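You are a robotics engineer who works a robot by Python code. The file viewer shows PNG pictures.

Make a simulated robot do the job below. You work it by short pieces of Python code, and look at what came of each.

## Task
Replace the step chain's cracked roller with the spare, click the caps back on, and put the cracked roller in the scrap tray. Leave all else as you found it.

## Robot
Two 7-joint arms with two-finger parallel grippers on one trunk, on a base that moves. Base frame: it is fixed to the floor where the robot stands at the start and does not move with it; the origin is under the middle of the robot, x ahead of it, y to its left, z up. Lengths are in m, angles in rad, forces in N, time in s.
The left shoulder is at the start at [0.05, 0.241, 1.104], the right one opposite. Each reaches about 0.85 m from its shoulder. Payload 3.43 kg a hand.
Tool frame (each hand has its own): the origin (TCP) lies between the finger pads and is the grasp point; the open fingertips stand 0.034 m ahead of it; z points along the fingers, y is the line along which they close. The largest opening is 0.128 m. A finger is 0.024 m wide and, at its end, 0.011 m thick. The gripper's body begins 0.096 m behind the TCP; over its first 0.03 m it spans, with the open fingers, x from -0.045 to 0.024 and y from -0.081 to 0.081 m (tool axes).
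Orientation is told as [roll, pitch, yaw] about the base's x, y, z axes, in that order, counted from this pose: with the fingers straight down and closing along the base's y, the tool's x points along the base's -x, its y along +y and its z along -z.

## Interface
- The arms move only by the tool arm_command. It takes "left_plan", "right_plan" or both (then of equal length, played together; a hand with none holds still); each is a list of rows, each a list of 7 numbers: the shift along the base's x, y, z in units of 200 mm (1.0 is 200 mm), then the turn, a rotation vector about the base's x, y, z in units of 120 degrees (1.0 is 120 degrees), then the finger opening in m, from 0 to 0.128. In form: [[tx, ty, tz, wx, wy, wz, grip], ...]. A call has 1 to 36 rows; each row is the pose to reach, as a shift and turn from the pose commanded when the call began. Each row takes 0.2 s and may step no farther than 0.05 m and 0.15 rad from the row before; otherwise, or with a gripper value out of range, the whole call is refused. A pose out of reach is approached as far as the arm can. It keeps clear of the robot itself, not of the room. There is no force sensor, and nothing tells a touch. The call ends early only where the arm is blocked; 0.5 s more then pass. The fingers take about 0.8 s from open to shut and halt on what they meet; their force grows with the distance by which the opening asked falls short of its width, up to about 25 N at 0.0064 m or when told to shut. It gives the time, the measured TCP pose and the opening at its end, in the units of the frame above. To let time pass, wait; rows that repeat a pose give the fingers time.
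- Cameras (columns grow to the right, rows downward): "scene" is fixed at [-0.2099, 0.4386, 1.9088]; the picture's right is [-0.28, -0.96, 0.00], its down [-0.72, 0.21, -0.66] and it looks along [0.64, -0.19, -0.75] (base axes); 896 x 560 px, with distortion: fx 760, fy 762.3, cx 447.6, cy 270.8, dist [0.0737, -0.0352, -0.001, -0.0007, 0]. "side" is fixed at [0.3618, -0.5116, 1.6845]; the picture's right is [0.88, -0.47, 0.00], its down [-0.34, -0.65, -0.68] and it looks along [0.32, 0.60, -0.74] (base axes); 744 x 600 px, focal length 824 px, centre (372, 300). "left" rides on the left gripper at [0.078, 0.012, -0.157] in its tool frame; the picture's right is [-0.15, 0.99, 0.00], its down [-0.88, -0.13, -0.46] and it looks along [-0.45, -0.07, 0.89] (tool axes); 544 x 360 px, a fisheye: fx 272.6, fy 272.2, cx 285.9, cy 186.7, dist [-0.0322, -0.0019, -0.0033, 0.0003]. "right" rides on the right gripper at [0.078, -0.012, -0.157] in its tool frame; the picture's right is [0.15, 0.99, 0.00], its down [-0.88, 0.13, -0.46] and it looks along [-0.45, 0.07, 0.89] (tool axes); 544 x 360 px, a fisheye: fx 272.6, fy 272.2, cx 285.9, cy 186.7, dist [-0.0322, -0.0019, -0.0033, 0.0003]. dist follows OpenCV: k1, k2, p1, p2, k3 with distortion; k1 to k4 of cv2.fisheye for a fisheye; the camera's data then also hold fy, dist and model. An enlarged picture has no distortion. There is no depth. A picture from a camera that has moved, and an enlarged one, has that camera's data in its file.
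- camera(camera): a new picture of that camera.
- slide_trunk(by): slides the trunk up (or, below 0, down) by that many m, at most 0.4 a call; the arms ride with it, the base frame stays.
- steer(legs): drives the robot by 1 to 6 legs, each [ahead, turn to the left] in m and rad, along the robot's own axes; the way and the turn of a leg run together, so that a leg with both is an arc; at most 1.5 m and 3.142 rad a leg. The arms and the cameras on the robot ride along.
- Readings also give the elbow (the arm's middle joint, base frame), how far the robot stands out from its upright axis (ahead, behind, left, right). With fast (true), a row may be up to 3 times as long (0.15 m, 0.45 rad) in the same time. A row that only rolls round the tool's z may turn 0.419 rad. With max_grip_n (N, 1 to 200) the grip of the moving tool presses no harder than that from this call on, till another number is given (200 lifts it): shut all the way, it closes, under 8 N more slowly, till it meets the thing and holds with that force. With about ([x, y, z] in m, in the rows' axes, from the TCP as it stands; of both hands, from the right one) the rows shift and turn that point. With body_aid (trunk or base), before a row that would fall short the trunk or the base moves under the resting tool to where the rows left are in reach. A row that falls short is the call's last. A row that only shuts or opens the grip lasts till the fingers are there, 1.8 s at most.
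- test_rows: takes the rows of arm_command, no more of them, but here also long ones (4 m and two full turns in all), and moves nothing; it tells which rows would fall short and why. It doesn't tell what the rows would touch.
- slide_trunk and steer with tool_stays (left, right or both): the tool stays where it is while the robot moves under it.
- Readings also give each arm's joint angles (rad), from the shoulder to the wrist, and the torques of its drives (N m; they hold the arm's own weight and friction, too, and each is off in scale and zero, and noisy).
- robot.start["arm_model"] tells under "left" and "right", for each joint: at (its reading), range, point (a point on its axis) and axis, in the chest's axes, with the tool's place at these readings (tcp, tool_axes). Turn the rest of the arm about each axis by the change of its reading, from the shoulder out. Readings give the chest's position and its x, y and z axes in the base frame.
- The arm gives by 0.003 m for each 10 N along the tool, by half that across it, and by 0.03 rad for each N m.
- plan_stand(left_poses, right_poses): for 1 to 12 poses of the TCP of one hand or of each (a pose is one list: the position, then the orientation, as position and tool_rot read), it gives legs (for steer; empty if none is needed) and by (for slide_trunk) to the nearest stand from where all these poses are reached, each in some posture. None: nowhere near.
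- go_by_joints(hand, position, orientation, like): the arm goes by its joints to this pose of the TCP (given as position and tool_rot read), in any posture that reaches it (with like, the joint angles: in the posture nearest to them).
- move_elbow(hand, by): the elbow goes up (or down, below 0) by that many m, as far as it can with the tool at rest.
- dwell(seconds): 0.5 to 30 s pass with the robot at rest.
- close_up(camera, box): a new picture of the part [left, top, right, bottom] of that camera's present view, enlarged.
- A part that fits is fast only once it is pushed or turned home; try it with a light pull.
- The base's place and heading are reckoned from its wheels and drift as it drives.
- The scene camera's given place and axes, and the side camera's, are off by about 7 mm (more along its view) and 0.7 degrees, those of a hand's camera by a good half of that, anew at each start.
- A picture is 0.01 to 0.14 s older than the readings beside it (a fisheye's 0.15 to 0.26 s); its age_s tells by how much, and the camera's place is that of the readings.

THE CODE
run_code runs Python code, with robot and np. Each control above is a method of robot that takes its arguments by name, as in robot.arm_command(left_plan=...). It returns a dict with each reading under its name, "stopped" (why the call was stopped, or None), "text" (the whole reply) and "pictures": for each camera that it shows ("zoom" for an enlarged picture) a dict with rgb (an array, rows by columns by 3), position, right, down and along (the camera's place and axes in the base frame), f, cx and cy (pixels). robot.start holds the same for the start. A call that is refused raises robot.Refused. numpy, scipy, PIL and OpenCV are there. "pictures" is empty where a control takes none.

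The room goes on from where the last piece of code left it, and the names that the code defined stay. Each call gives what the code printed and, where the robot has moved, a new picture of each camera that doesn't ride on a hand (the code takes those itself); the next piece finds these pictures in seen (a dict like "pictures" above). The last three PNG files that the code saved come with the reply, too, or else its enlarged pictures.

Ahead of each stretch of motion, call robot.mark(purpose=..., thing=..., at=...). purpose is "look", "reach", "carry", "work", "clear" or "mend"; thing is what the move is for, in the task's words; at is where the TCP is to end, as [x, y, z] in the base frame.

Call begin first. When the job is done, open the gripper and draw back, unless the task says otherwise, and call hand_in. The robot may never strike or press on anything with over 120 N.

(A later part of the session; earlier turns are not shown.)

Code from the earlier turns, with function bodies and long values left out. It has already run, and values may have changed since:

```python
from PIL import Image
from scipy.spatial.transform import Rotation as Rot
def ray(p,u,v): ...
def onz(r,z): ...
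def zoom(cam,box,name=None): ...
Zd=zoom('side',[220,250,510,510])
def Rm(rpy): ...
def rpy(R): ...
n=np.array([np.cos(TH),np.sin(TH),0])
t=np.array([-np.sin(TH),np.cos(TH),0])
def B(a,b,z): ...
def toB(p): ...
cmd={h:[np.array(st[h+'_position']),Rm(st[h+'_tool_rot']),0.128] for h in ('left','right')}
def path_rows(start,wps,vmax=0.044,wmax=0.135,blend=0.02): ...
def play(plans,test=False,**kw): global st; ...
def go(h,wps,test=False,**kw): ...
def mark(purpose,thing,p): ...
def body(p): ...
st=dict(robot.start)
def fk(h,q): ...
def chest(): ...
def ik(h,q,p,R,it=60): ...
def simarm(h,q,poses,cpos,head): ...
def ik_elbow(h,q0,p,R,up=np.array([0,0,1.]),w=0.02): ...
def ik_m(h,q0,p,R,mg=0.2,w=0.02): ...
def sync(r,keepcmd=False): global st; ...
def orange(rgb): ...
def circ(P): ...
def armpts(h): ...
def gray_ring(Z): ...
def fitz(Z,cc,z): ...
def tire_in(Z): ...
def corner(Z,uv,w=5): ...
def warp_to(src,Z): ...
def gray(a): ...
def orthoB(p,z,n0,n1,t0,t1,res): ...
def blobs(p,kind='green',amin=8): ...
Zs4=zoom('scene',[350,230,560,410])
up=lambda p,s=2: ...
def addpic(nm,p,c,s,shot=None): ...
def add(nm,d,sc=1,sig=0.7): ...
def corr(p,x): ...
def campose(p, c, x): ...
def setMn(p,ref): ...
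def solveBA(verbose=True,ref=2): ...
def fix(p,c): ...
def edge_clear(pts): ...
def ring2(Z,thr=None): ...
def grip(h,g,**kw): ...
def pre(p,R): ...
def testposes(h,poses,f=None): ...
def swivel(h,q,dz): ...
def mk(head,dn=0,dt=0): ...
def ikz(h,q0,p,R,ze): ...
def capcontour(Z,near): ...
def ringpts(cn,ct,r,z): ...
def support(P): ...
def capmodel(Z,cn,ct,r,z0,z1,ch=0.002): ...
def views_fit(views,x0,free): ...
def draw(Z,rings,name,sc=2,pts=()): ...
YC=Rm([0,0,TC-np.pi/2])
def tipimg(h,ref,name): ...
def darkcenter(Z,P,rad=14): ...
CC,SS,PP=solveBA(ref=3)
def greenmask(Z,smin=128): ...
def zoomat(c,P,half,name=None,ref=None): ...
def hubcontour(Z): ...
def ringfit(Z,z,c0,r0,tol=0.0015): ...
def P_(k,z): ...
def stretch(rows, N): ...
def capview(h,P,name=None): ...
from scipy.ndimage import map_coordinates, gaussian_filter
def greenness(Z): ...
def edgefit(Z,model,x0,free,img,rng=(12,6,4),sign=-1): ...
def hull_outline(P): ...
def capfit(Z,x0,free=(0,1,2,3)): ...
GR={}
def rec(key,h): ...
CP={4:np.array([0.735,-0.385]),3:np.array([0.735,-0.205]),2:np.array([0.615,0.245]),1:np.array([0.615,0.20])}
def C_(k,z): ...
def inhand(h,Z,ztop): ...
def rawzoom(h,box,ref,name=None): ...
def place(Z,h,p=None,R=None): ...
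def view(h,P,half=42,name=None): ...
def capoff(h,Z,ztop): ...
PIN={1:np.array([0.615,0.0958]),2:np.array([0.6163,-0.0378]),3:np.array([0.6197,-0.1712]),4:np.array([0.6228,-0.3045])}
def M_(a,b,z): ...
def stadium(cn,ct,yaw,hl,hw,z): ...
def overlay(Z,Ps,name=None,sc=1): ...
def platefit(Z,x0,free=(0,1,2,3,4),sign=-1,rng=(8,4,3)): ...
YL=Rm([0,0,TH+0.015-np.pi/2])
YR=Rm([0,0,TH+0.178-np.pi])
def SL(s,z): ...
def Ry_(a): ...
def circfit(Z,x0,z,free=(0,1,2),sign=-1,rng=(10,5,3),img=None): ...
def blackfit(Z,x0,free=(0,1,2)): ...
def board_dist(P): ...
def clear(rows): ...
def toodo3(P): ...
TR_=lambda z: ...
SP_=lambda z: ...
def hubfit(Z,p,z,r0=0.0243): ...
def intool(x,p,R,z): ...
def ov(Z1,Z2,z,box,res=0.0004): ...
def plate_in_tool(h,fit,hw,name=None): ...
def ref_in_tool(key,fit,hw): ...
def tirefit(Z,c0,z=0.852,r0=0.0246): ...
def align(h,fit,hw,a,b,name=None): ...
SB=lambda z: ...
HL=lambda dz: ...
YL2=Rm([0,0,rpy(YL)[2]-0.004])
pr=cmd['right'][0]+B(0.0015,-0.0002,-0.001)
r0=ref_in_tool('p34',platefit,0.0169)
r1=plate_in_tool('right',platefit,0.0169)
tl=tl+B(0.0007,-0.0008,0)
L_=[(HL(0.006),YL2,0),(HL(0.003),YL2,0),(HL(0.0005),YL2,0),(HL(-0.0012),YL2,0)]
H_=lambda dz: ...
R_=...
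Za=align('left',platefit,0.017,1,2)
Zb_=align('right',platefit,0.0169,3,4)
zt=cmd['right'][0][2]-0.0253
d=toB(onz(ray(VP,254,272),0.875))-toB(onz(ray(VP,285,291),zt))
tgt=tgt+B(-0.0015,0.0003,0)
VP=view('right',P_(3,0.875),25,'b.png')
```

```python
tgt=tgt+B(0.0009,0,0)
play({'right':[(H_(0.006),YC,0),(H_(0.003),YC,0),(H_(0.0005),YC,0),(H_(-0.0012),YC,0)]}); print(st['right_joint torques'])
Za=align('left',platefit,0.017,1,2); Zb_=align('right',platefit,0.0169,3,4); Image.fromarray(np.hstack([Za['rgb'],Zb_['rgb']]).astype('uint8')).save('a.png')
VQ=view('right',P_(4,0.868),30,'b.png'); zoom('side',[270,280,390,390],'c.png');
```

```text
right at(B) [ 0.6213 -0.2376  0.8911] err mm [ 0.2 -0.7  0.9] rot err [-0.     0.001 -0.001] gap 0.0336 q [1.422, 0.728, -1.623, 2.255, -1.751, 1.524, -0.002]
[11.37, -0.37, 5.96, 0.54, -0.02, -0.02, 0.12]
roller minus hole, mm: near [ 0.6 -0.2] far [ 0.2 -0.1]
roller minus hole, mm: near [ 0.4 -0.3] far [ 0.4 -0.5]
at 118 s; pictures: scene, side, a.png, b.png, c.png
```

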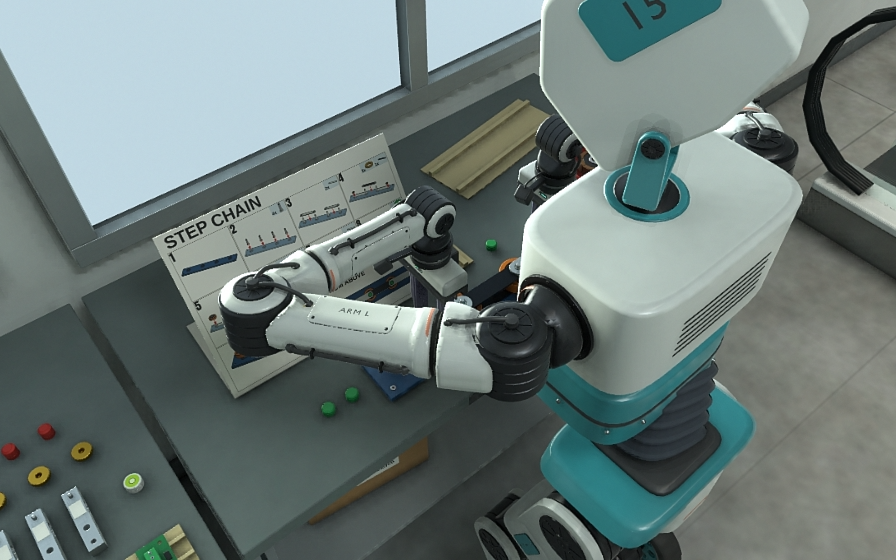

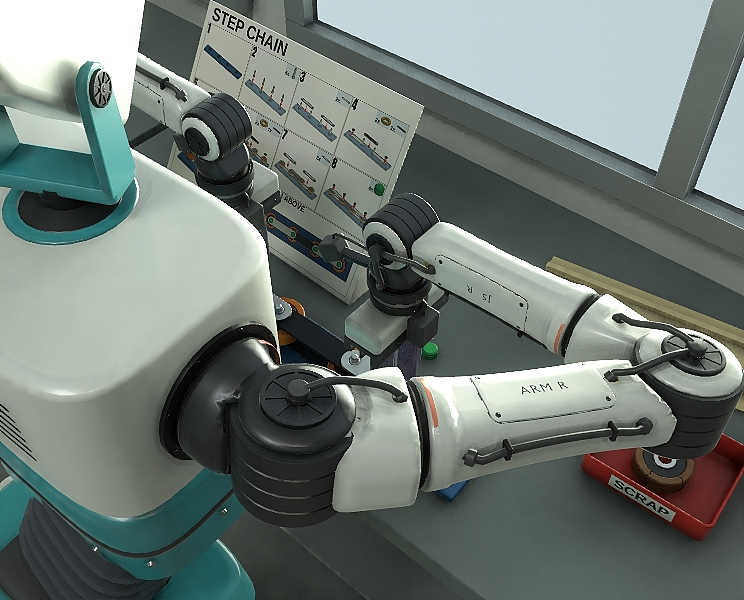

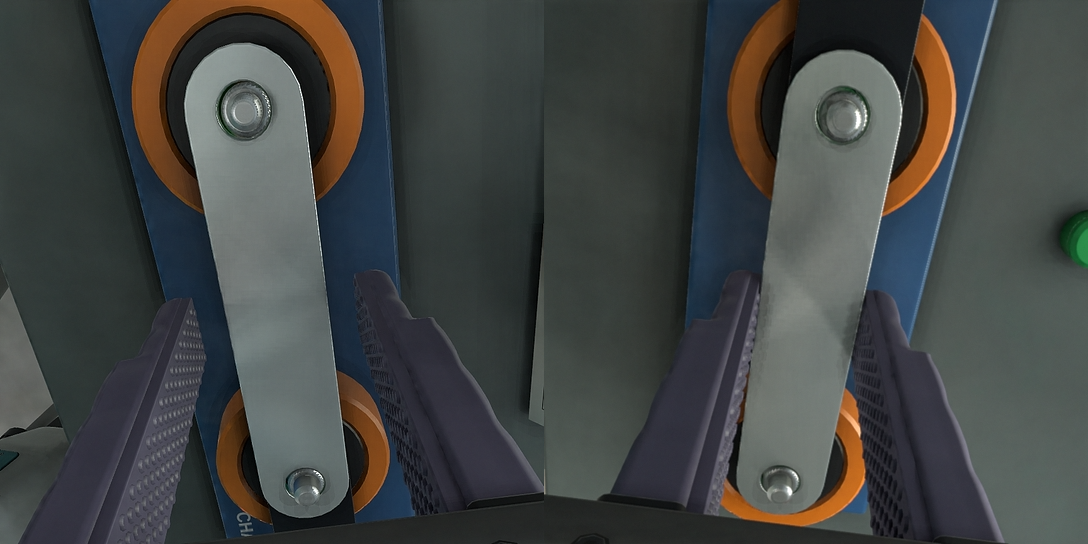

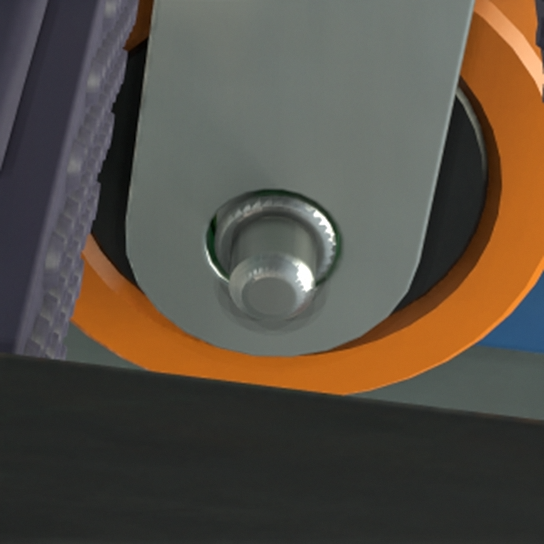

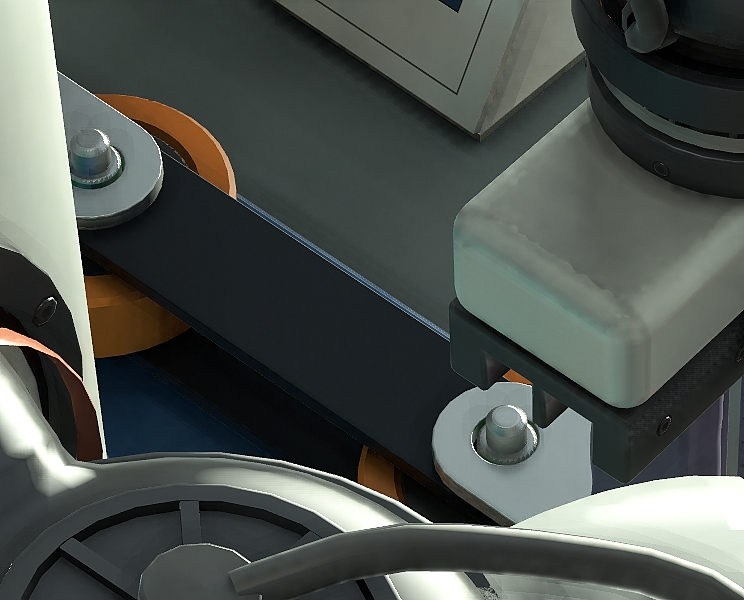

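```python
# where the rollers sit about their pins, for aiming the caps
for h,k,Z in (('left',1,view('left',P_(1,0.865),55)),('right',3,view('right',P_(3,0.865),55))):
    r_=tirefit(Z,PIN[k])[0][:2]; p_,e=circfit(Z,[r_[0],r_[1],0.0082],0.8668,free=(0,1),sign=1,rng=(5,3,2)); print(k,'roller',r_,'hole',p_[:2],e)
mark('clear','outer link plates',H_(0.035))
grip('right',0.054)
ZPK=0.838
L_=path_rows(cmd['left'],[(HL(0.022),YC,0.054,0.02),(HL(0.035)+0.035*t,YC,0.05),(B(0.615,0.17,0.92),YC,0.042),(C_(1,0.885),YC,0.042,0.035),(C_(1,0.862),YC,0.042,0.024),(C_(1,ZPK),YC,0.042,0.014)])
R_=path_rows(cmd['right'],[(H_(0.024),YC,0.054,0.02),(H_(0.034)+0.03*n,YC,0.05,0.03),(B(0.715,-0.211,0.915),YC,0.042,0.035),(C_(3,0.885),YC,0.042,0.03),(C_(3,0.862),YC,0.042,0.024),(C_(3,ZPK),YC,0.042,0.014)])
print(len(L_),len(R_),clear(R_),play({'left':L_,'right':R_},test=True))
mark('reach','caps',C_(3,ZPK)); play({'left':L_,'right':R_})
OFF={}
for h,nm in (('left','a.png'),('right','b.png')):
    Z=view(h,cmd[h][0]-[0,0,0.03],42,nm); OFF[h]=capoff(h,Z,0.8135); print(h,OFF[h])
```

```text
1 roller [0.616 0.096] hole [0.616  0.0961] 0.47780704878763897
3 roller [ 0.6202 -0.1708] hole [ 0.6203 -0.1702] 0.2993012489149798
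right at(B) [ 0.6213 -0.2376  0.8911] err mm [ 0.2 -0.7  0.9] rot err [-0.002  0.001 -0.001] gap 0.0534 q [1.422, 0.726, -1.623, 2.255, -1.751, 1.524, 0.0]
10 10 0.055 every row is in reach
left at(B) [0.6144 0.1998 0.8392] err mm [-0.6 -0.2  1.2] rot err [ 0.002  0.    -0.   ] gap 0.0425 q [1.389, 1.255, -1.77, 2.187, 1.302, -1.307, -0.63]
right at(B) [ 0.7341 -0.2043  0.8386] err mm [-0.9  0.7  0.6] rot err [ 0.002  0.001 -0.001] gap 0.0428 q [1.358, 0.529, -1.646, 1.737, -1.782, 1.419, -0.304]
left (array([-0.0004,  0.0014]), 0.42)
right (array([-0.001 ,  0.0008]), 0.69)
at 121 s; pictures: scene, side, a.png, b.png
```

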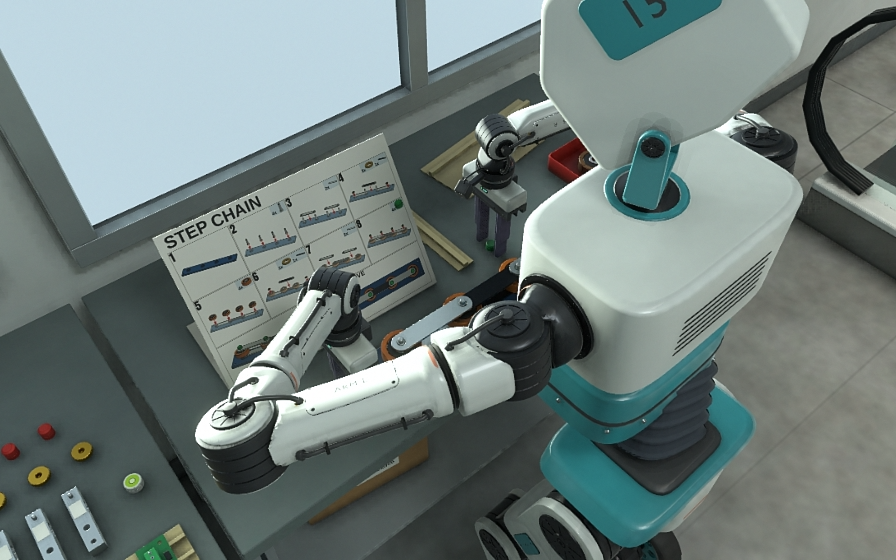

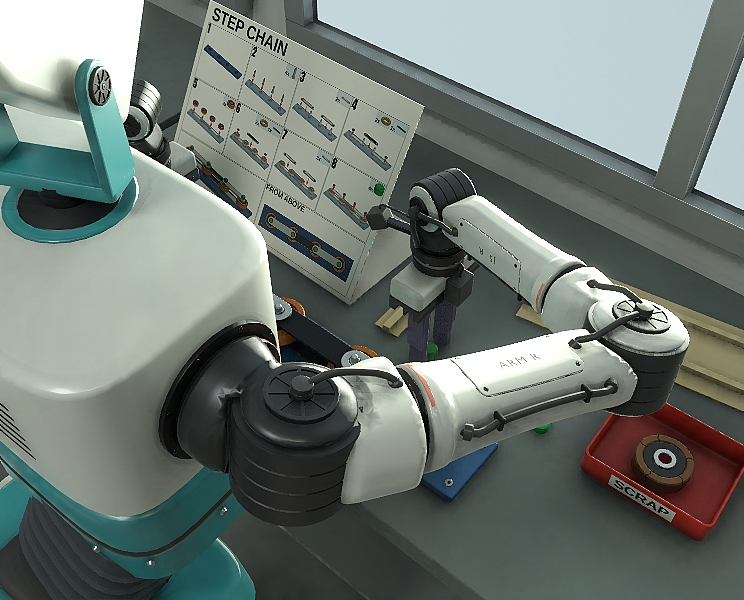

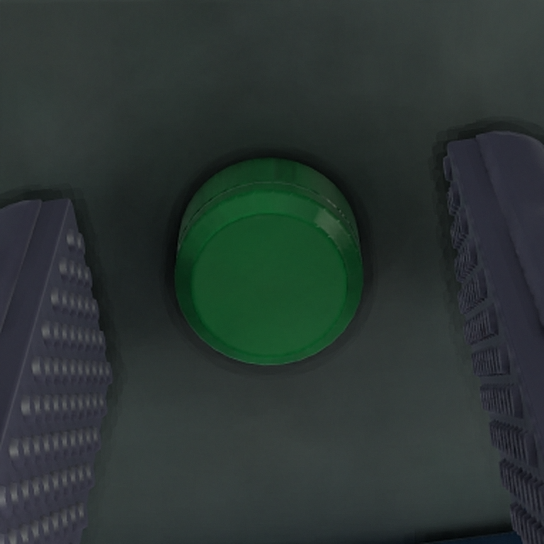

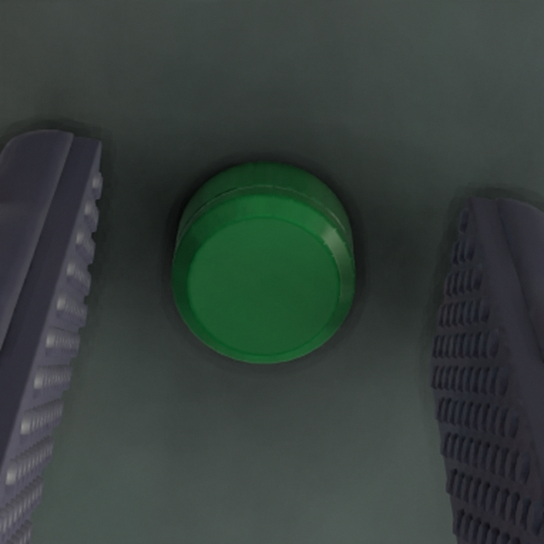

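```python
PINC={1:np.array([0.6155,0.0958]),2:np.array([0.6168,-0.0378]),3:np.array([0.6199,-0.1710]),4:np.array([0.6226,-0.3044])}
def Q_(k,z): return B(PINC[k][0],PINC[k][1],z)
def pick_caps():
    pl=cmd['left'][0]+B(*OFF['left'][0]*0.7,0); pr=cmd['right'][0]+B(*OFF['right'][0]*0.7,0)
    mark('reach','caps',pr)
    play({'left':[(pl,YC,0.042),(pl,YC,0.0)],'right':[(pr,YC,0.042),(pr,YC,0.0)]},max_grip_n=200)
    return all(0.019<st[h+'_finger_gap']<0.023 for h in cmd)
def cap_vs_pin(h,k,name=None,dzt=0.0245):
    pb=toB(cmd[h][0]); Z=view(h,B(pb[0],pb[1]+0.005,0.865),70,name)
    x,e=capfit(Z,[pb[0],pb[1],0.0109,pb[2]-dzt-0.0135,pb[2]-dzt],(0,1)); r_,e2=tirefit(Z,PINC[k])
    print(h,k,'cap in hand',np.round((x[:2]-pb[:2])*1000,1),'roller minus cap, mm',np.round((r_[:2]-x[:2])*1000,1),round(e,2),round(e2,2))
    return r_[:2]-x[:2],overlay(Z,[ringpts(*r_,0.852),ringpts(x[0],x[1],0.0109,x[4]-0.002)[::2]])
if pick_caps():
    L_=path_rows(cmd['left'],[(cmd['left'][0]+[0,0,0.04],YC,0,0.03),(B(0.615,0.165,0.925),YC,0,0.035),(Q_(1,0.93)+0.015*t,YC,0,0.03),(Q_(1,0.918),YC,0,0.008)])
    R_=path_rows(cmd['right'],[(cmd['right'][0]+[0,0,0.04],YC,0,0.03),(B(0.70,-0.195,0.925),YC,0,0.035),(Q_(3,0.93)+0.015*n,YC,0,0.03),(Q_(3,0.918),YC,0,0.008)])
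    print(len(L_),len(R_),clear(R_),play({'left':L_,'right':R_},test=True))
    mark('carry','caps',Q_(3,0.918)); play({'left':L_,'right':R_})
    dl,a=cap_vs_pin('left',1); dr,b=cap_vs_pin('right',3); Image.fromarray(np.hstack([a,b])).save('a.png')
    view('left',Q_(1,0.87),25,'b.png'); view('right',Q_(3,0.87),25,'c.png')
```

```text
left at(B) [0.615  0.2004 0.8384] err mm [ 0.2 -0.6  0.4] rot err [ 0.002  0.    -0.   ] gap 0.0209 q [1.388, 1.258, -1.77, 2.189, 1.302, -1.307, -0.634]
right at(B) [ 0.7341 -0.2027  0.8375] err mm [-0.1  1.8 -0.5] rot err [ 0.004 -0.001 -0.001] gap 0.0209 q [1.356, 0.529, -1.648, 1.74, -1.785, 1.419, -0.3]
9 9 0.055 every row is in reach
left at(B) [0.6165 0.0953 0.9176] err mm [ 1.  -0.5 -0.4] rot err [ 0.002  0.    -0.   ] gap 0.0209 q [1.593, 0.955, -1.698, 2.285, 1.511, -1.484, -0.272]
right at(B) [ 0.6194 -0.1696  0.9184] err mm [-0.5  1.4  0.4] rot err [ 0.006 -0.001 -0.001] gap 0.0209 q [1.491, 0.489, -1.58, 2.15, -1.656, 1.566, 0.127]
left 1 cap in hand [-0.1 -0.4] roller minus cap, mm [-0.3  0.2] 0.21 0.1
right 3 cap in hand [-0.1 -0.8] roller minus cap, mm [0.4 0.6] 0.32 0.34
at 125 s; pictures: scene, side, a.png, b.png, c.png
```

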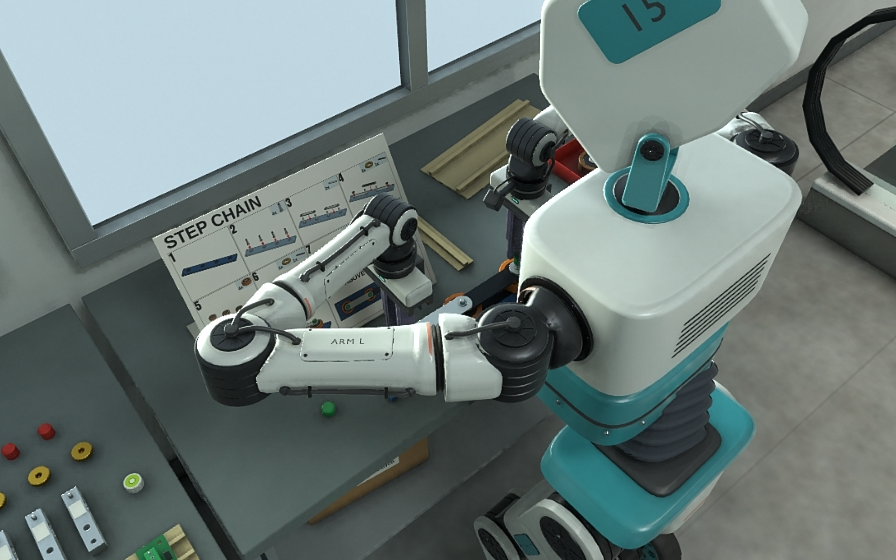

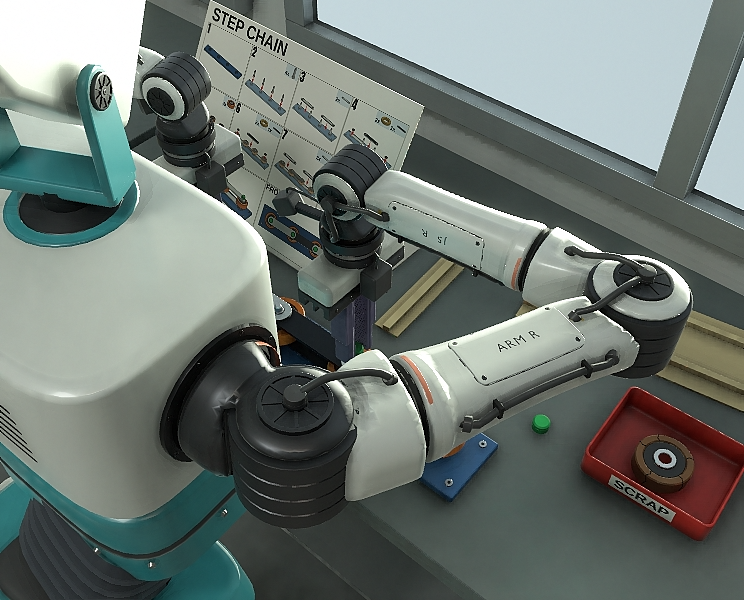

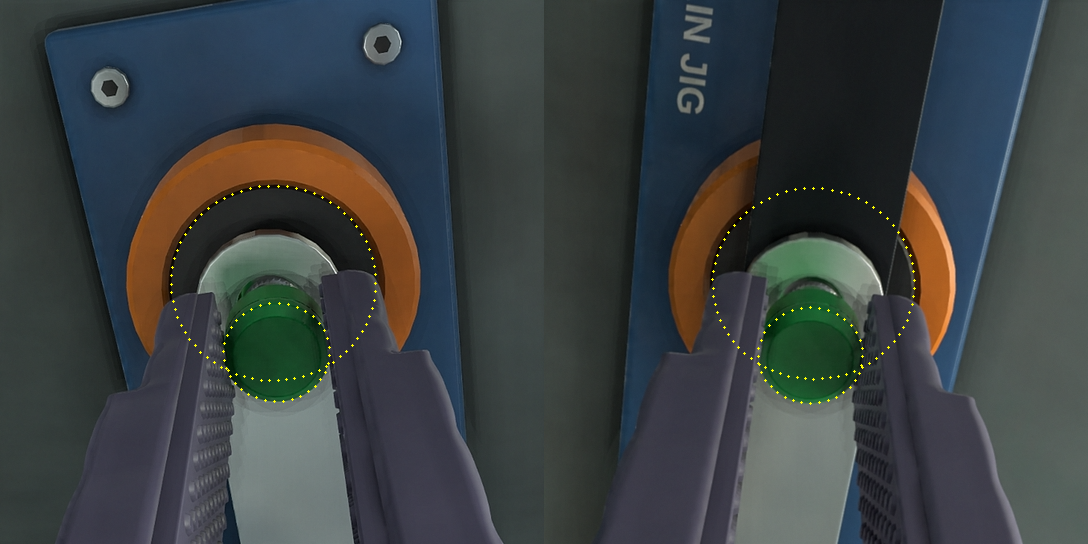

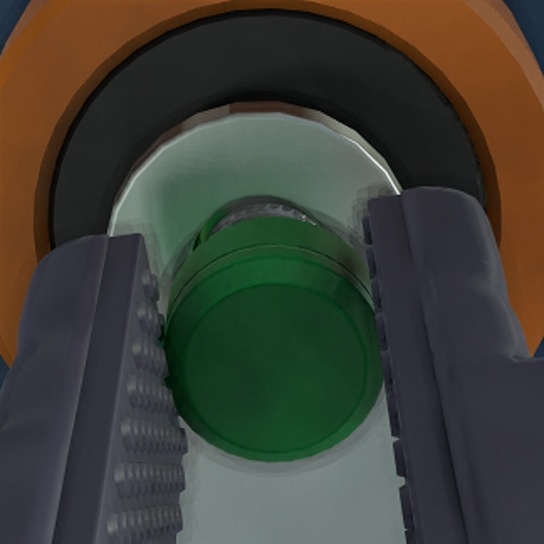

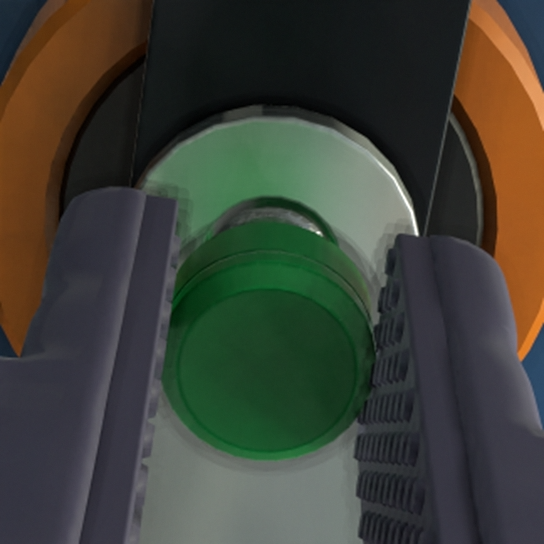

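```python
def press_caps(kl,kr,dl,dr,zp=0.899):
    xl=cmd['left'][0]+B(*dl*0.7,0); xr=cmd['right'][0]+B(*dr*0.7,0)
    at=lambda x,z:(np.r_[x[:2],z],YC,0.0)
    mark('work','caps',at(xr,zp)[0])
    tq0={h:np.array(st[h+'_joint torques']) for h in cmd}
    play({'left':[at(xl,z) for z in (0.9145,0.911,0.9075)],'right':[at(xr,z) for z in (0.9145,0.911,0.9075)]})
    print({h:np.round(force(h,tq0[h]),1) for h in cmd})
    if all(st[h+'_position'][2]<0.9105 for h in cmd):
        play({'left':[at(xl,z) for z in (0.9045,0.9015,zp)],'right':[at(xr,z) for z in (0.9045,0.9015,zp)]})
        print({h:np.round(force(h,tq0[h]),1) for h in cmd})
    return tq0
def force(h,tq0):
    c,Cx=chest(); pp,RR,pts,axs=fk(h,st[h+'_joint angles']); J=np.array([np.cross(a,pp-o) for a,o in zip(axs,pts)])
    return toB(np.linalg.lstsq(J,np.array(st[h+'_joint torques'])-tq0,rcond=None)[0]@Cx)
tq0=press_caps(1,3,dl,dr)
def capstate(h,k,name=None):
    Z=view(h,Q_(k,0.868),34,name); pb=toB(cmd[h][0]); return Z
ZA=capstate('left',1); ZB=capstate('right',3)
Image.fromarray(np.vstack([np.hstack([ZA['rgb'],ZB['rgb']]),np.hstack([GR['cap1']['Z']['rgb'],GR['cap3']['Z']['rgb']])]).astype('uint8')).save('a.png')
```

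```text
left at(B) [0.6146 0.0958 0.9077] err mm [-0.6 -0.2  0.2] rot err [ 0.004 -0.001  0.002] gap 0.0209 q [1.573, 0.955, -1.712, 2.286, 1.48, -1.47, -0.269]
right at(B) [ 0.6194 -0.1704  0.9085] err mm [-0.8  0.2  1. ] rot err [0.004 0.002 0.001] gap 0.0209 q [1.47, 0.487, -1.599, 2.145, -1.686, 1.552, 0.124]
{'left': array([-1.5, -2.6, -0.1]), 'right': array([-0.4, -0.5,  0.5])}
left at(B) [0.6156 0.096  0.9072] err mm [0.3 0.1 8.2] rot err [ 0.004 -0.004  0.001] gap 0.0209 q [1.566, 0.955, -1.712, 2.283, 1.47, -1.466, -0.272]
right at(B) [ 0.6198 -0.1702  0.9069] err mm [-0.4  0.4  7.9] rot err [ 0.009 -0.004 -0.   ] gap 0.0209 q [1.464, 0.489, -1.602, 2.143, -1.696, 1.546, 0.122]
{'left': array([ -0.2,  -2.7, -17.3]), 'right': array([ -0.6,  -0.1, -14.4])}
at 126 s; pictures: scene, side, a.png
```

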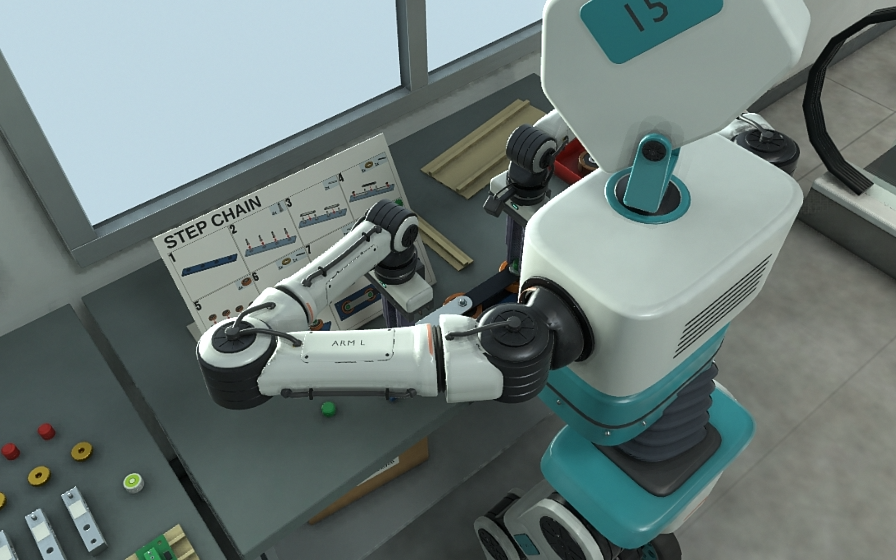

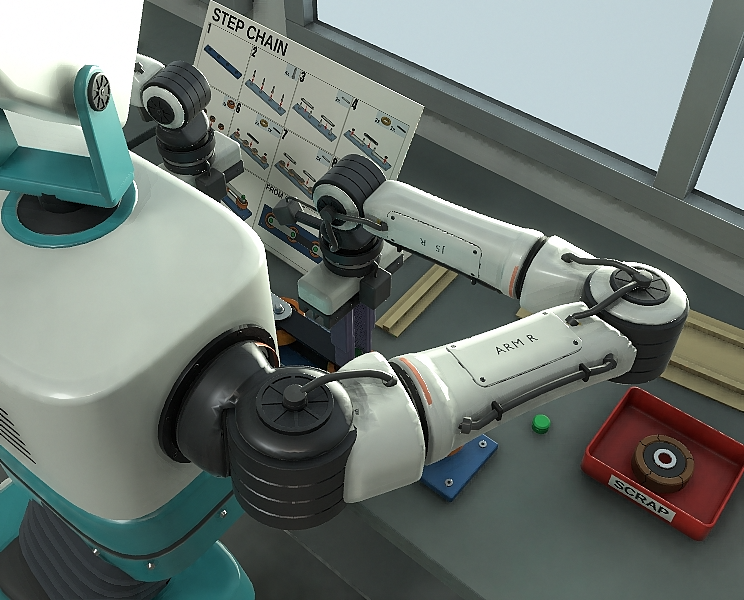

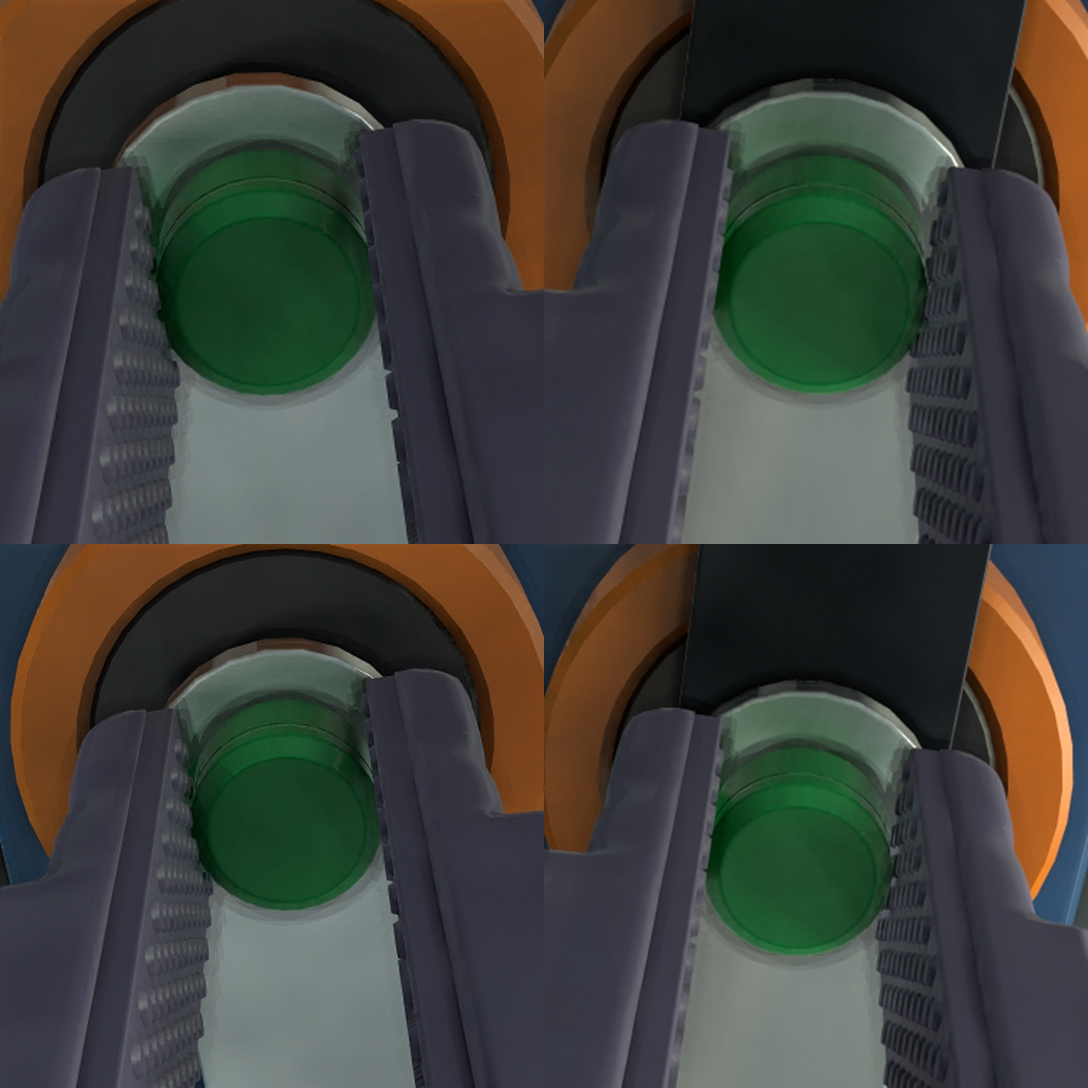

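```python
def refplaced(key,h):
    Z=GR[key]['Z']; Zr=dict(Z); Rr=Rot.from_rotvec(Z['Mn']@CC[h][3:]).as_matrix(); Zr['rel']=Z['Mn'].T@Rr.T@np.stack([Z['right'],Z['down'],Z['along']],1)
    return place(Zr,h,np.r_[GR[key]['cmd'][:2],GR[key]['meas'][2]],GR[key]['R'])
def nowplaced(h,k,half=50):
    Z=view(h,Q_(k,0.868),half); return place(Z,h,np.r_[cmd[h][0][:2],st[h+'_position'][2]],cmd[h][1])
def rel(Z,k):
    x,e=capfit(Z,[*PINC[k],0.0109,0.8675,0.881],(0,1)); r_,e2=tirefit(Z,PINC[k])
    a=np.asarray(Z['rgb']).astype(float); img=gaussian_filter((a[...,0]-a[...,2])/(a.sum(2)+20),1.0)
    r3,_=circfit(Z,list(r_),0.852,sign=1,rng=(4,3),img=img)
    return 'cap',x[:2],'cap-roller mm',np.round((x[:2]-r_[:2])*1000,2),'hub r',round(r3[2],5)
for h,k in (('left',1),('right',3)):
    print(k,'before',rel(refplaced('cap%d'%k,h),k),GR['cap%d'%k]['meas'][2]); print(k,'now   ',rel(nowplaced(h,k),k))
zoom('side',[325,320,385,380],'a.png'); zoom('scene',[490,240,540,290],'b.png');
```

```text
1 before ('cap', array([0.6149, 0.0957]), 'cap-roller mm', array([-0.15, -0.  ]), 'hub r', np.float64(0.02507)) 0.9031
1 now    ('cap', array([0.6152, 0.0946]), 'cap-roller mm', array([-0.26, -0.14]), 'hub r', np.float64(0.02518))
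3 before ('cap', array([ 0.6195, -0.1718]), 'cap-roller mm', array([-0.62, -0.8 ]), 'hub r', np.float64(0.0247)) 0.9021
3 now    ('cap', array([ 0.6201, -0.1721]), 'cap-roller mm', array([-0.32, -0.39]), 'hub r', np.float64(0.02474))
at 126 s; pictures: a.png, b.png
```

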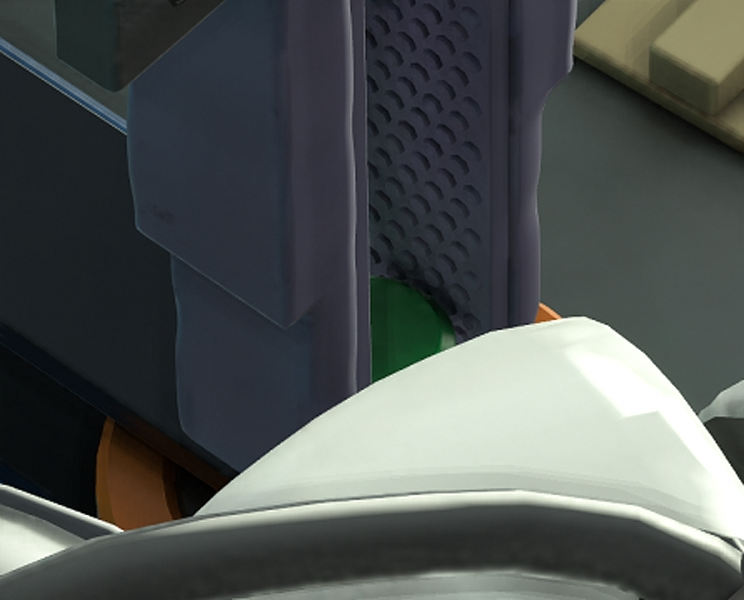

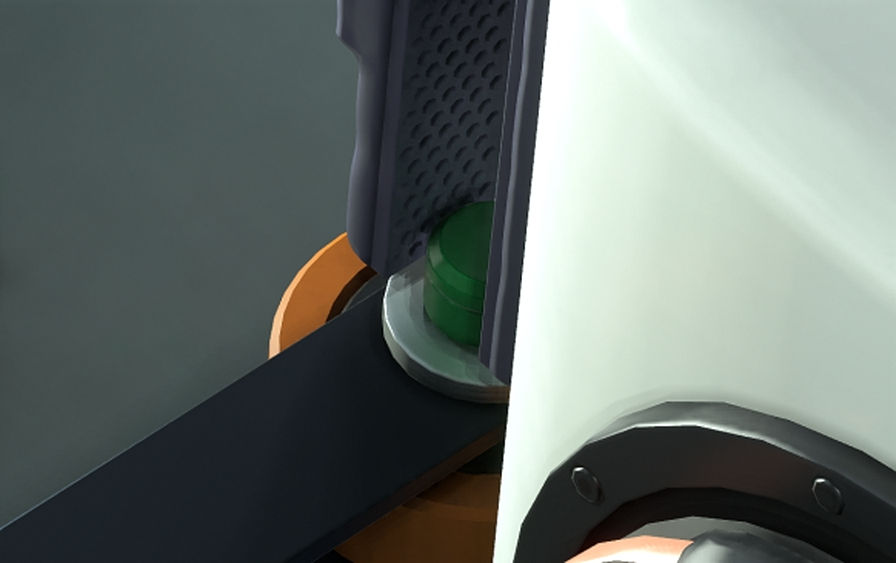

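```python
def light_pull(kl,kr):
    z0={h:st[h+'_position'][2] for h in cmd}; at=lambda h,dz:(np.r_[cmd[h][0][:2],z0[h]+dz],YC,0.0)
    mark('work','caps',at('right',0.005)[0])
    play({h:[at(h,-0.003),at(h,-0.0005)] for h in cmd},max_grip_n=2); print({h:np.round(force(h,tq0[h]),1) for h in cmd})
    play({h:[at(h,0.002),at(h,0.004),at(h,0.006)] for h in cmd}); print({h:np.round(force(h,tq0[h]),1) for h in cmd})
    ims=[]
    for h,k in (('left',kl),('right',kr)):
        Z=nowplaced(h,k); print(k,rel(Z,k)); ims.append(Z['rgb'])
    Image.fromarray(np.hstack(ims).astype('uint8')).save('a.png')
light_pull(1,3); zoom('scene',[490,240,540,290],'b.png');
```

```text
left at(B) [0.6158 0.0965 0.9072] err mm [0.5 0.6 0.5] rot err [-0.002  0.001  0.001] gap 0.0218 q [1.567, 0.963, -1.709, 2.286, 1.478, -1.464, -0.278]
right at(B) [ 0.62  -0.17   0.907] err mm [-0.2  0.6  0.6] rot err [ 0.001  0.002 -0.   ] gap 0.0215 q [1.468, 0.483, -1.6, 2.142, -1.688, 1.553, 0.126]
{'left': array([-0.3, -1.1, -1.8]), 'right': array([-0.3,  0.8,  2.5])}
left at(B) [0.6168 0.0967 0.9124] err mm [ 1.6  0.8 -0.8] rot err [-0.002  0.003  0.001] gap 0.0217 q [1.576, 0.965, -1.698, 2.288, 1.494, -1.475, -0.279]
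right at(B) [ 0.6195 -0.1699  0.9115] err mm [-0.7  0.7 -1.4] rot err [ 0.001  0.004 -0.   ] gap 0.0219 q [1.477, 0.485, -1.59, 2.145, -1.672, 1.56, 0.126]
{'left': array([-0.5,  0.4,  5.3]), 'right': array([ 0., -1.,  8.])}
1 ('cap', array([0.6151, 0.0937]), 'cap-roller mm', array([-0.24, -0.24]), 'hub r', np.float64(0.02538))
3 ('cap', array([ 0.6201, -0.1716]), 'cap-roller mm', array([-0.35, -0.56]), 'hub r', np.float64(0.02461))
at 128 s; pictures: scene, side, a.png, b.png
```

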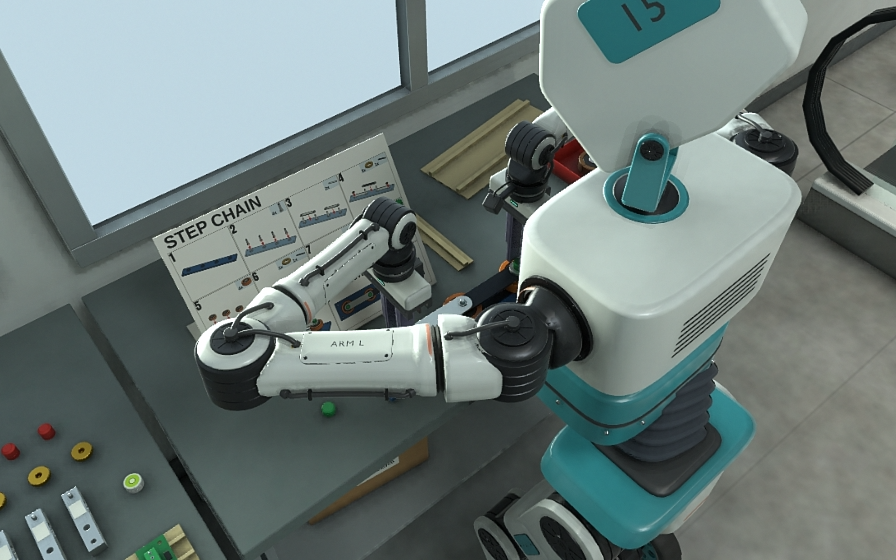

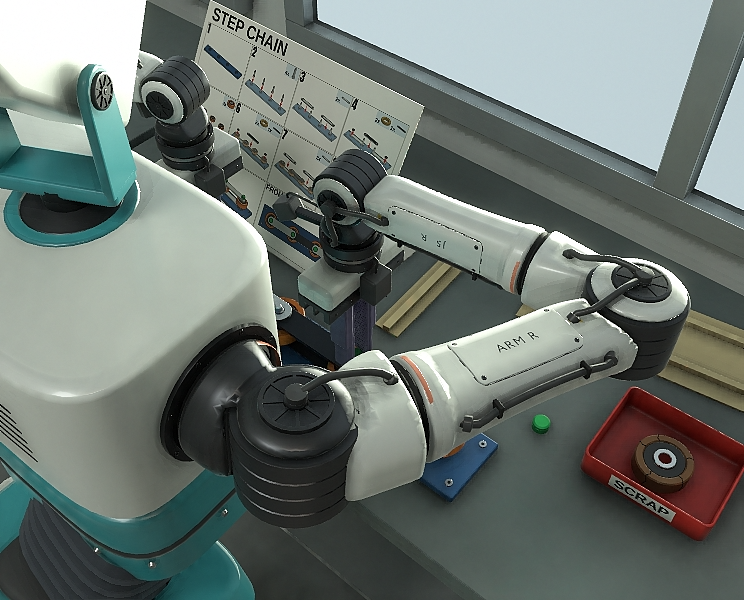

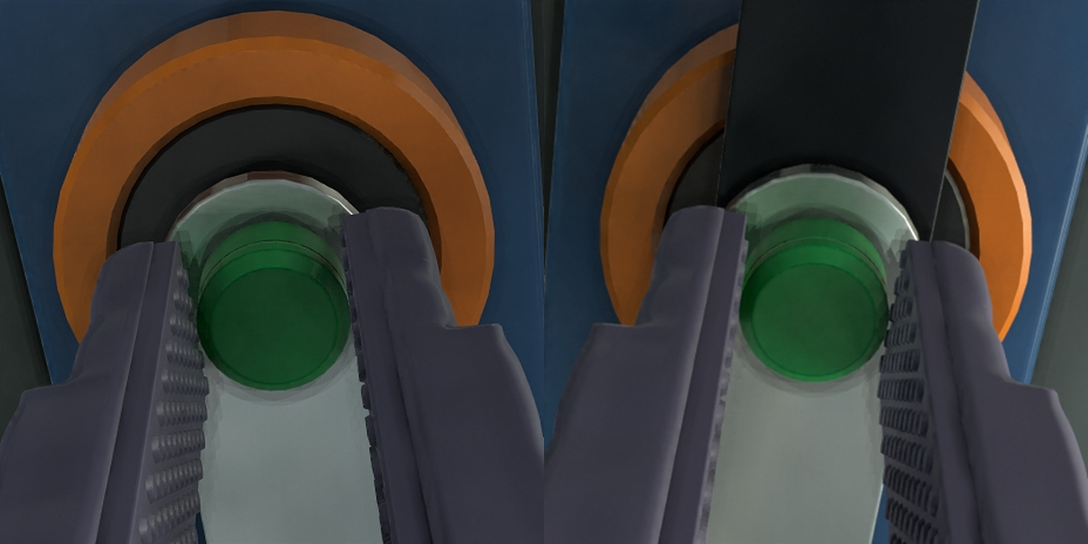

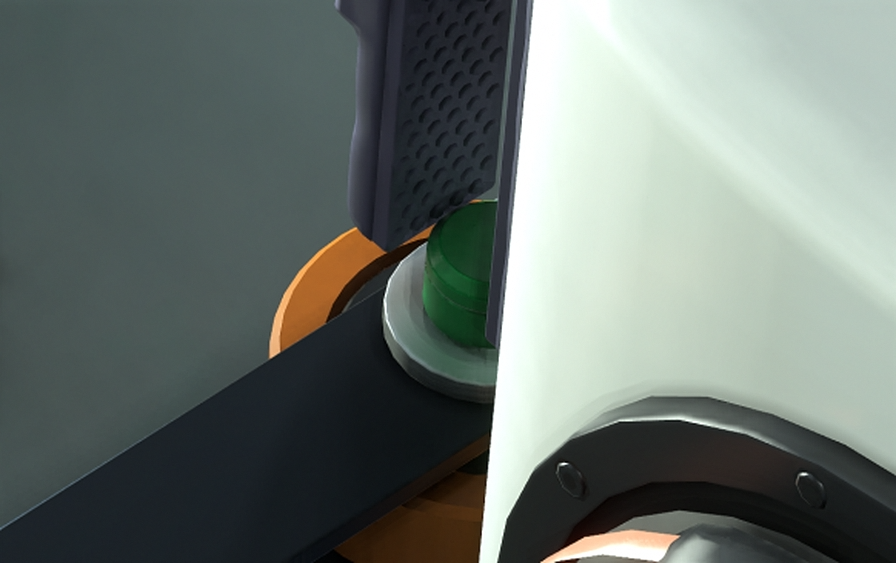

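```python
mark('clear','caps',cmd['right'][0]+[0,0,0.02])
play({h:[(cmd[h][0],YC,0.042)] for h in cmd})
CP[2]=np.array([0.6152,0.2455]); CP[4]=np.array([0.7345,-0.3842])
L_=path_rows(cmd['left'],[(cmd['left'][0]+[0,0,0.015],YC,0.042,0.015),(B(0.615,0.21,0.92),YC,0.042,0.04),(C_(2,0.885),YC,0.042,0.035),(C_(2,0.862),YC,0.042,0.024),(C_(2,ZPK),YC,0.042,0.014)])
R_=path_rows(cmd['right'],[(cmd['right'][0]+[0,0,0.018],YC,0.042,0.018),(B(0.72,-0.355,0.92),YC,0.042),(C_(4,0.885),YC,0.042,0.035),(C_(4,0.862),YC,0.042,0.024),(C_(4,ZPK),YC,0.042,0.014)])
print(len(L_),len(R_),clear(R_),play({'left':L_,'right':R_},test=True))
mark('reach','caps',C_(4,ZPK)); play({'left':L_,'right':R_},max_grip_n=200)
ims=[]
for h in ('left','right'):
    Z=view(h,cmd[h][0]-[0,0,0.03],42); OFF[h]=capoff(h,Z,0.8135); print(h,OFF[h]); ims.append(Z['rgb'])
Image.fromarray(np.hstack(ims).astype('uint8')).save('a.png')
Zs5=zoom('scene',[350,230,560,410],'b.png')
```

```text
left at(B) [0.6145 0.0965 0.9129] err mm [-0.8  0.5 -0.3] rot err [-0.002  0.003  0.001] gap 0.0417 q [1.58, 0.965, -1.696, 2.288, 1.497, -1.477, -0.281]
right at(B) [ 0.6209 -0.1703  0.9146] err mm [0.7 0.3 1.7] rot err [ 0.001  0.002 -0.   ] gap 0.0418 q [1.478, 0.483, -1.588, 2.142, -1.67, 1.562, 0.124]
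9 11 0.131 every row is in reach
left at(B) [0.6169 0.246  0.8389] err mm [1.7 0.5 0.9] rot err [-0.002  0.003  0.001] gap 0.0417 q [1.485, 1.368, -1.855, 2.133, 1.356, -1.271, -0.806]
right at(B) [ 0.7333 -0.3813  0.8392] err mm [-1.2  2.9  1.2] rot err [0.001 0.002 0.002] gap 0.0418 q [1.368, 1.026, -1.658, 1.871, -1.747, 1.356, -0.667]
left (array([-0.0006,  0.0002]), 0.33)
right (array([ 0.0014, -0.001 ]), 0.57)
at 132 s; pictures: scene, side, a.png, b.png
```

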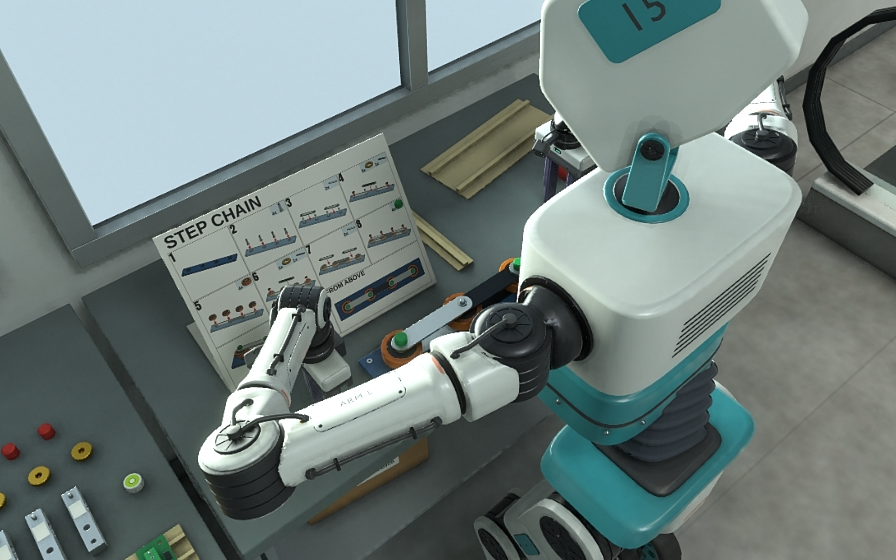

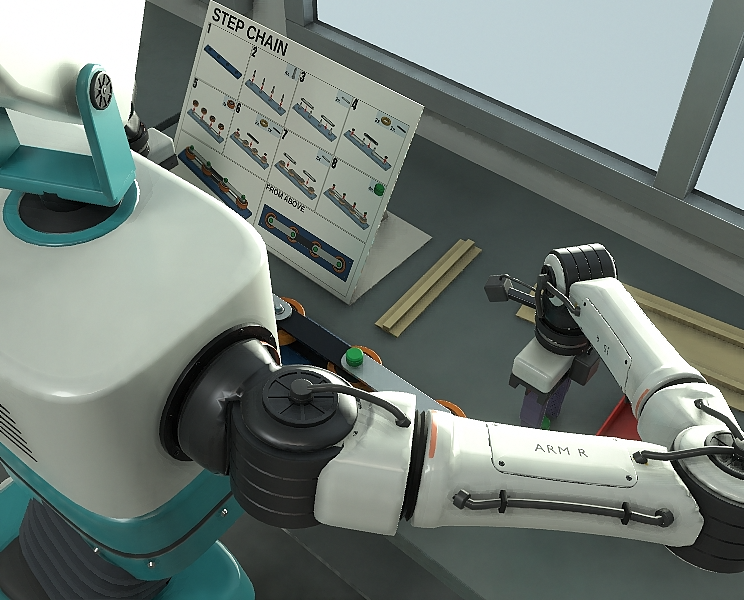

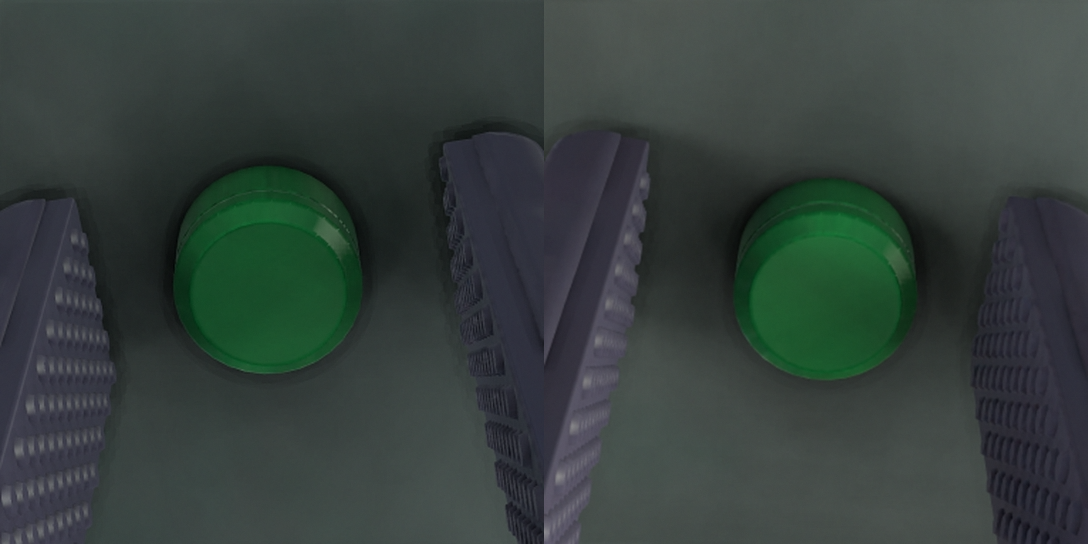

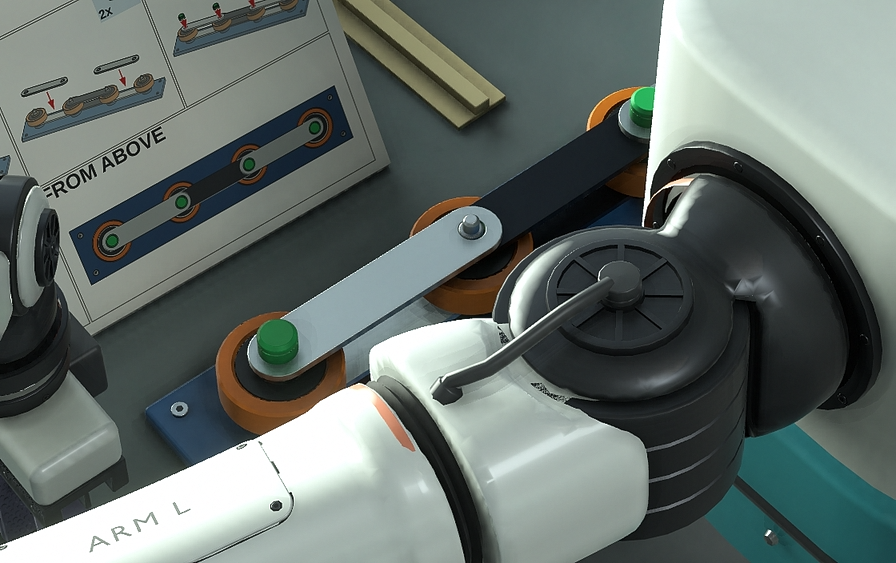

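```python
print([b for b in blobs(Zs5,amin=900)],[b for b in blobs(Zs4,amin=900)])
Zd5=zoom('side',[220,250,510,510]); print(blobs(Zd5,amin=900),blobs(Zd,amin=900))
if pick_caps():
    L_=path_rows(cmd['left'],[(cmd['left'][0]+[0,0,0.04],YC,0,0.03),(B(0.615,0.19,0.935),YC,0),(Q_(2,0.938)+0.04*t,YC,0),(Q_(2,0.929),YC,0,0.025),(Q_(2,0.918),YC,0,0.008)])
    R_=path_rows(cmd['right'],[(cmd['right'][0]+[0,0,0.04],YC,0,0.025),(B(0.70,-0.36,0.925),YC,0,0.028),(Q_(4,0.93)+B(0.012,-0.008,0),YC,0,0.022),(Q_(4,0.918),YC,0,0.007)])
    print(len(L_),len(R_),clear(L_),play({'left':L_,'right':R_},test=True))
    mark('carry','caps',Q_(2,0.918)); play({'left':L_,'right':R_})
    dl,a=cap_vs_pin('left',2); dr,b=cap_vs_pin('right',4); Image.fromarray(np.hstack([a,b])).save('a.png')
    VA=view('left',Q_(2,0.87),25,'b.png'); VB_=view('right',Q_(4,0.87),25,'c.png')
```

```text
[(array([277.9432, 341.8005]), np.int32(1479))] [(array([648.7074, 106.3489]), np.int32(1138)), (array([471.1003, 218.7804]), np.int32(1266)), (array([277.4583, 342.3849]), np.int32(1512))]
[(array([347.0368, 247.3345]), np.int32(1414))] [(array([171.0776, 129.3067]), np.int32(1275)), (array([346.5413, 247.2385]), np.int32(1430)), (array([543.1841, 379.0702]), np.int32(1624))]
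left at(B) [0.6145 0.2471 0.8378] err mm [-0.2  1.5 -0.2] rot err [-0.002  0.003  0.001] gap 0.0206 q [1.484, 1.372, -1.855, 2.135, 1.354, -1.271, -0.808]
right at(B) [ 0.7343 -0.3844  0.8384] err mm [-1.1  0.5  0.4] rot err [ 0.001  0.005 -0.   ] gap 0.0208 q [1.368, 1.026, -1.658, 1.866, -1.747, 1.354, -0.674]
12 12 0.051 every row is in reach
left at(B) [ 0.6176 -0.0379  0.9182] err mm [ 0.8 -0.1  0.2] rot err [-0.002  0.003  0.001] gap 0.0206 q [1.555, 0.476, -1.669, 2.128, 1.504, -1.487, 0.049]
right at(B) [ 0.621  -0.3038  0.9178] err mm [-1.6  0.6 -0.2] rot err [ 0.001  0.005 -0.   ] gap 0.0208 q [1.454, 0.99, -1.573, 2.342, -1.684, 1.543, -0.18]
left 2 cap in hand [ 0.  -0.5] roller minus cap, mm [-0.8  1.8] 0.42 0.37
right 4 cap in hand [-0.2  0.1] roller minus cap, mm [ 1.2 -0.3] 0.47 0.11
at 136 s; pictures: scene, side, a.png, b.png, c.png
```

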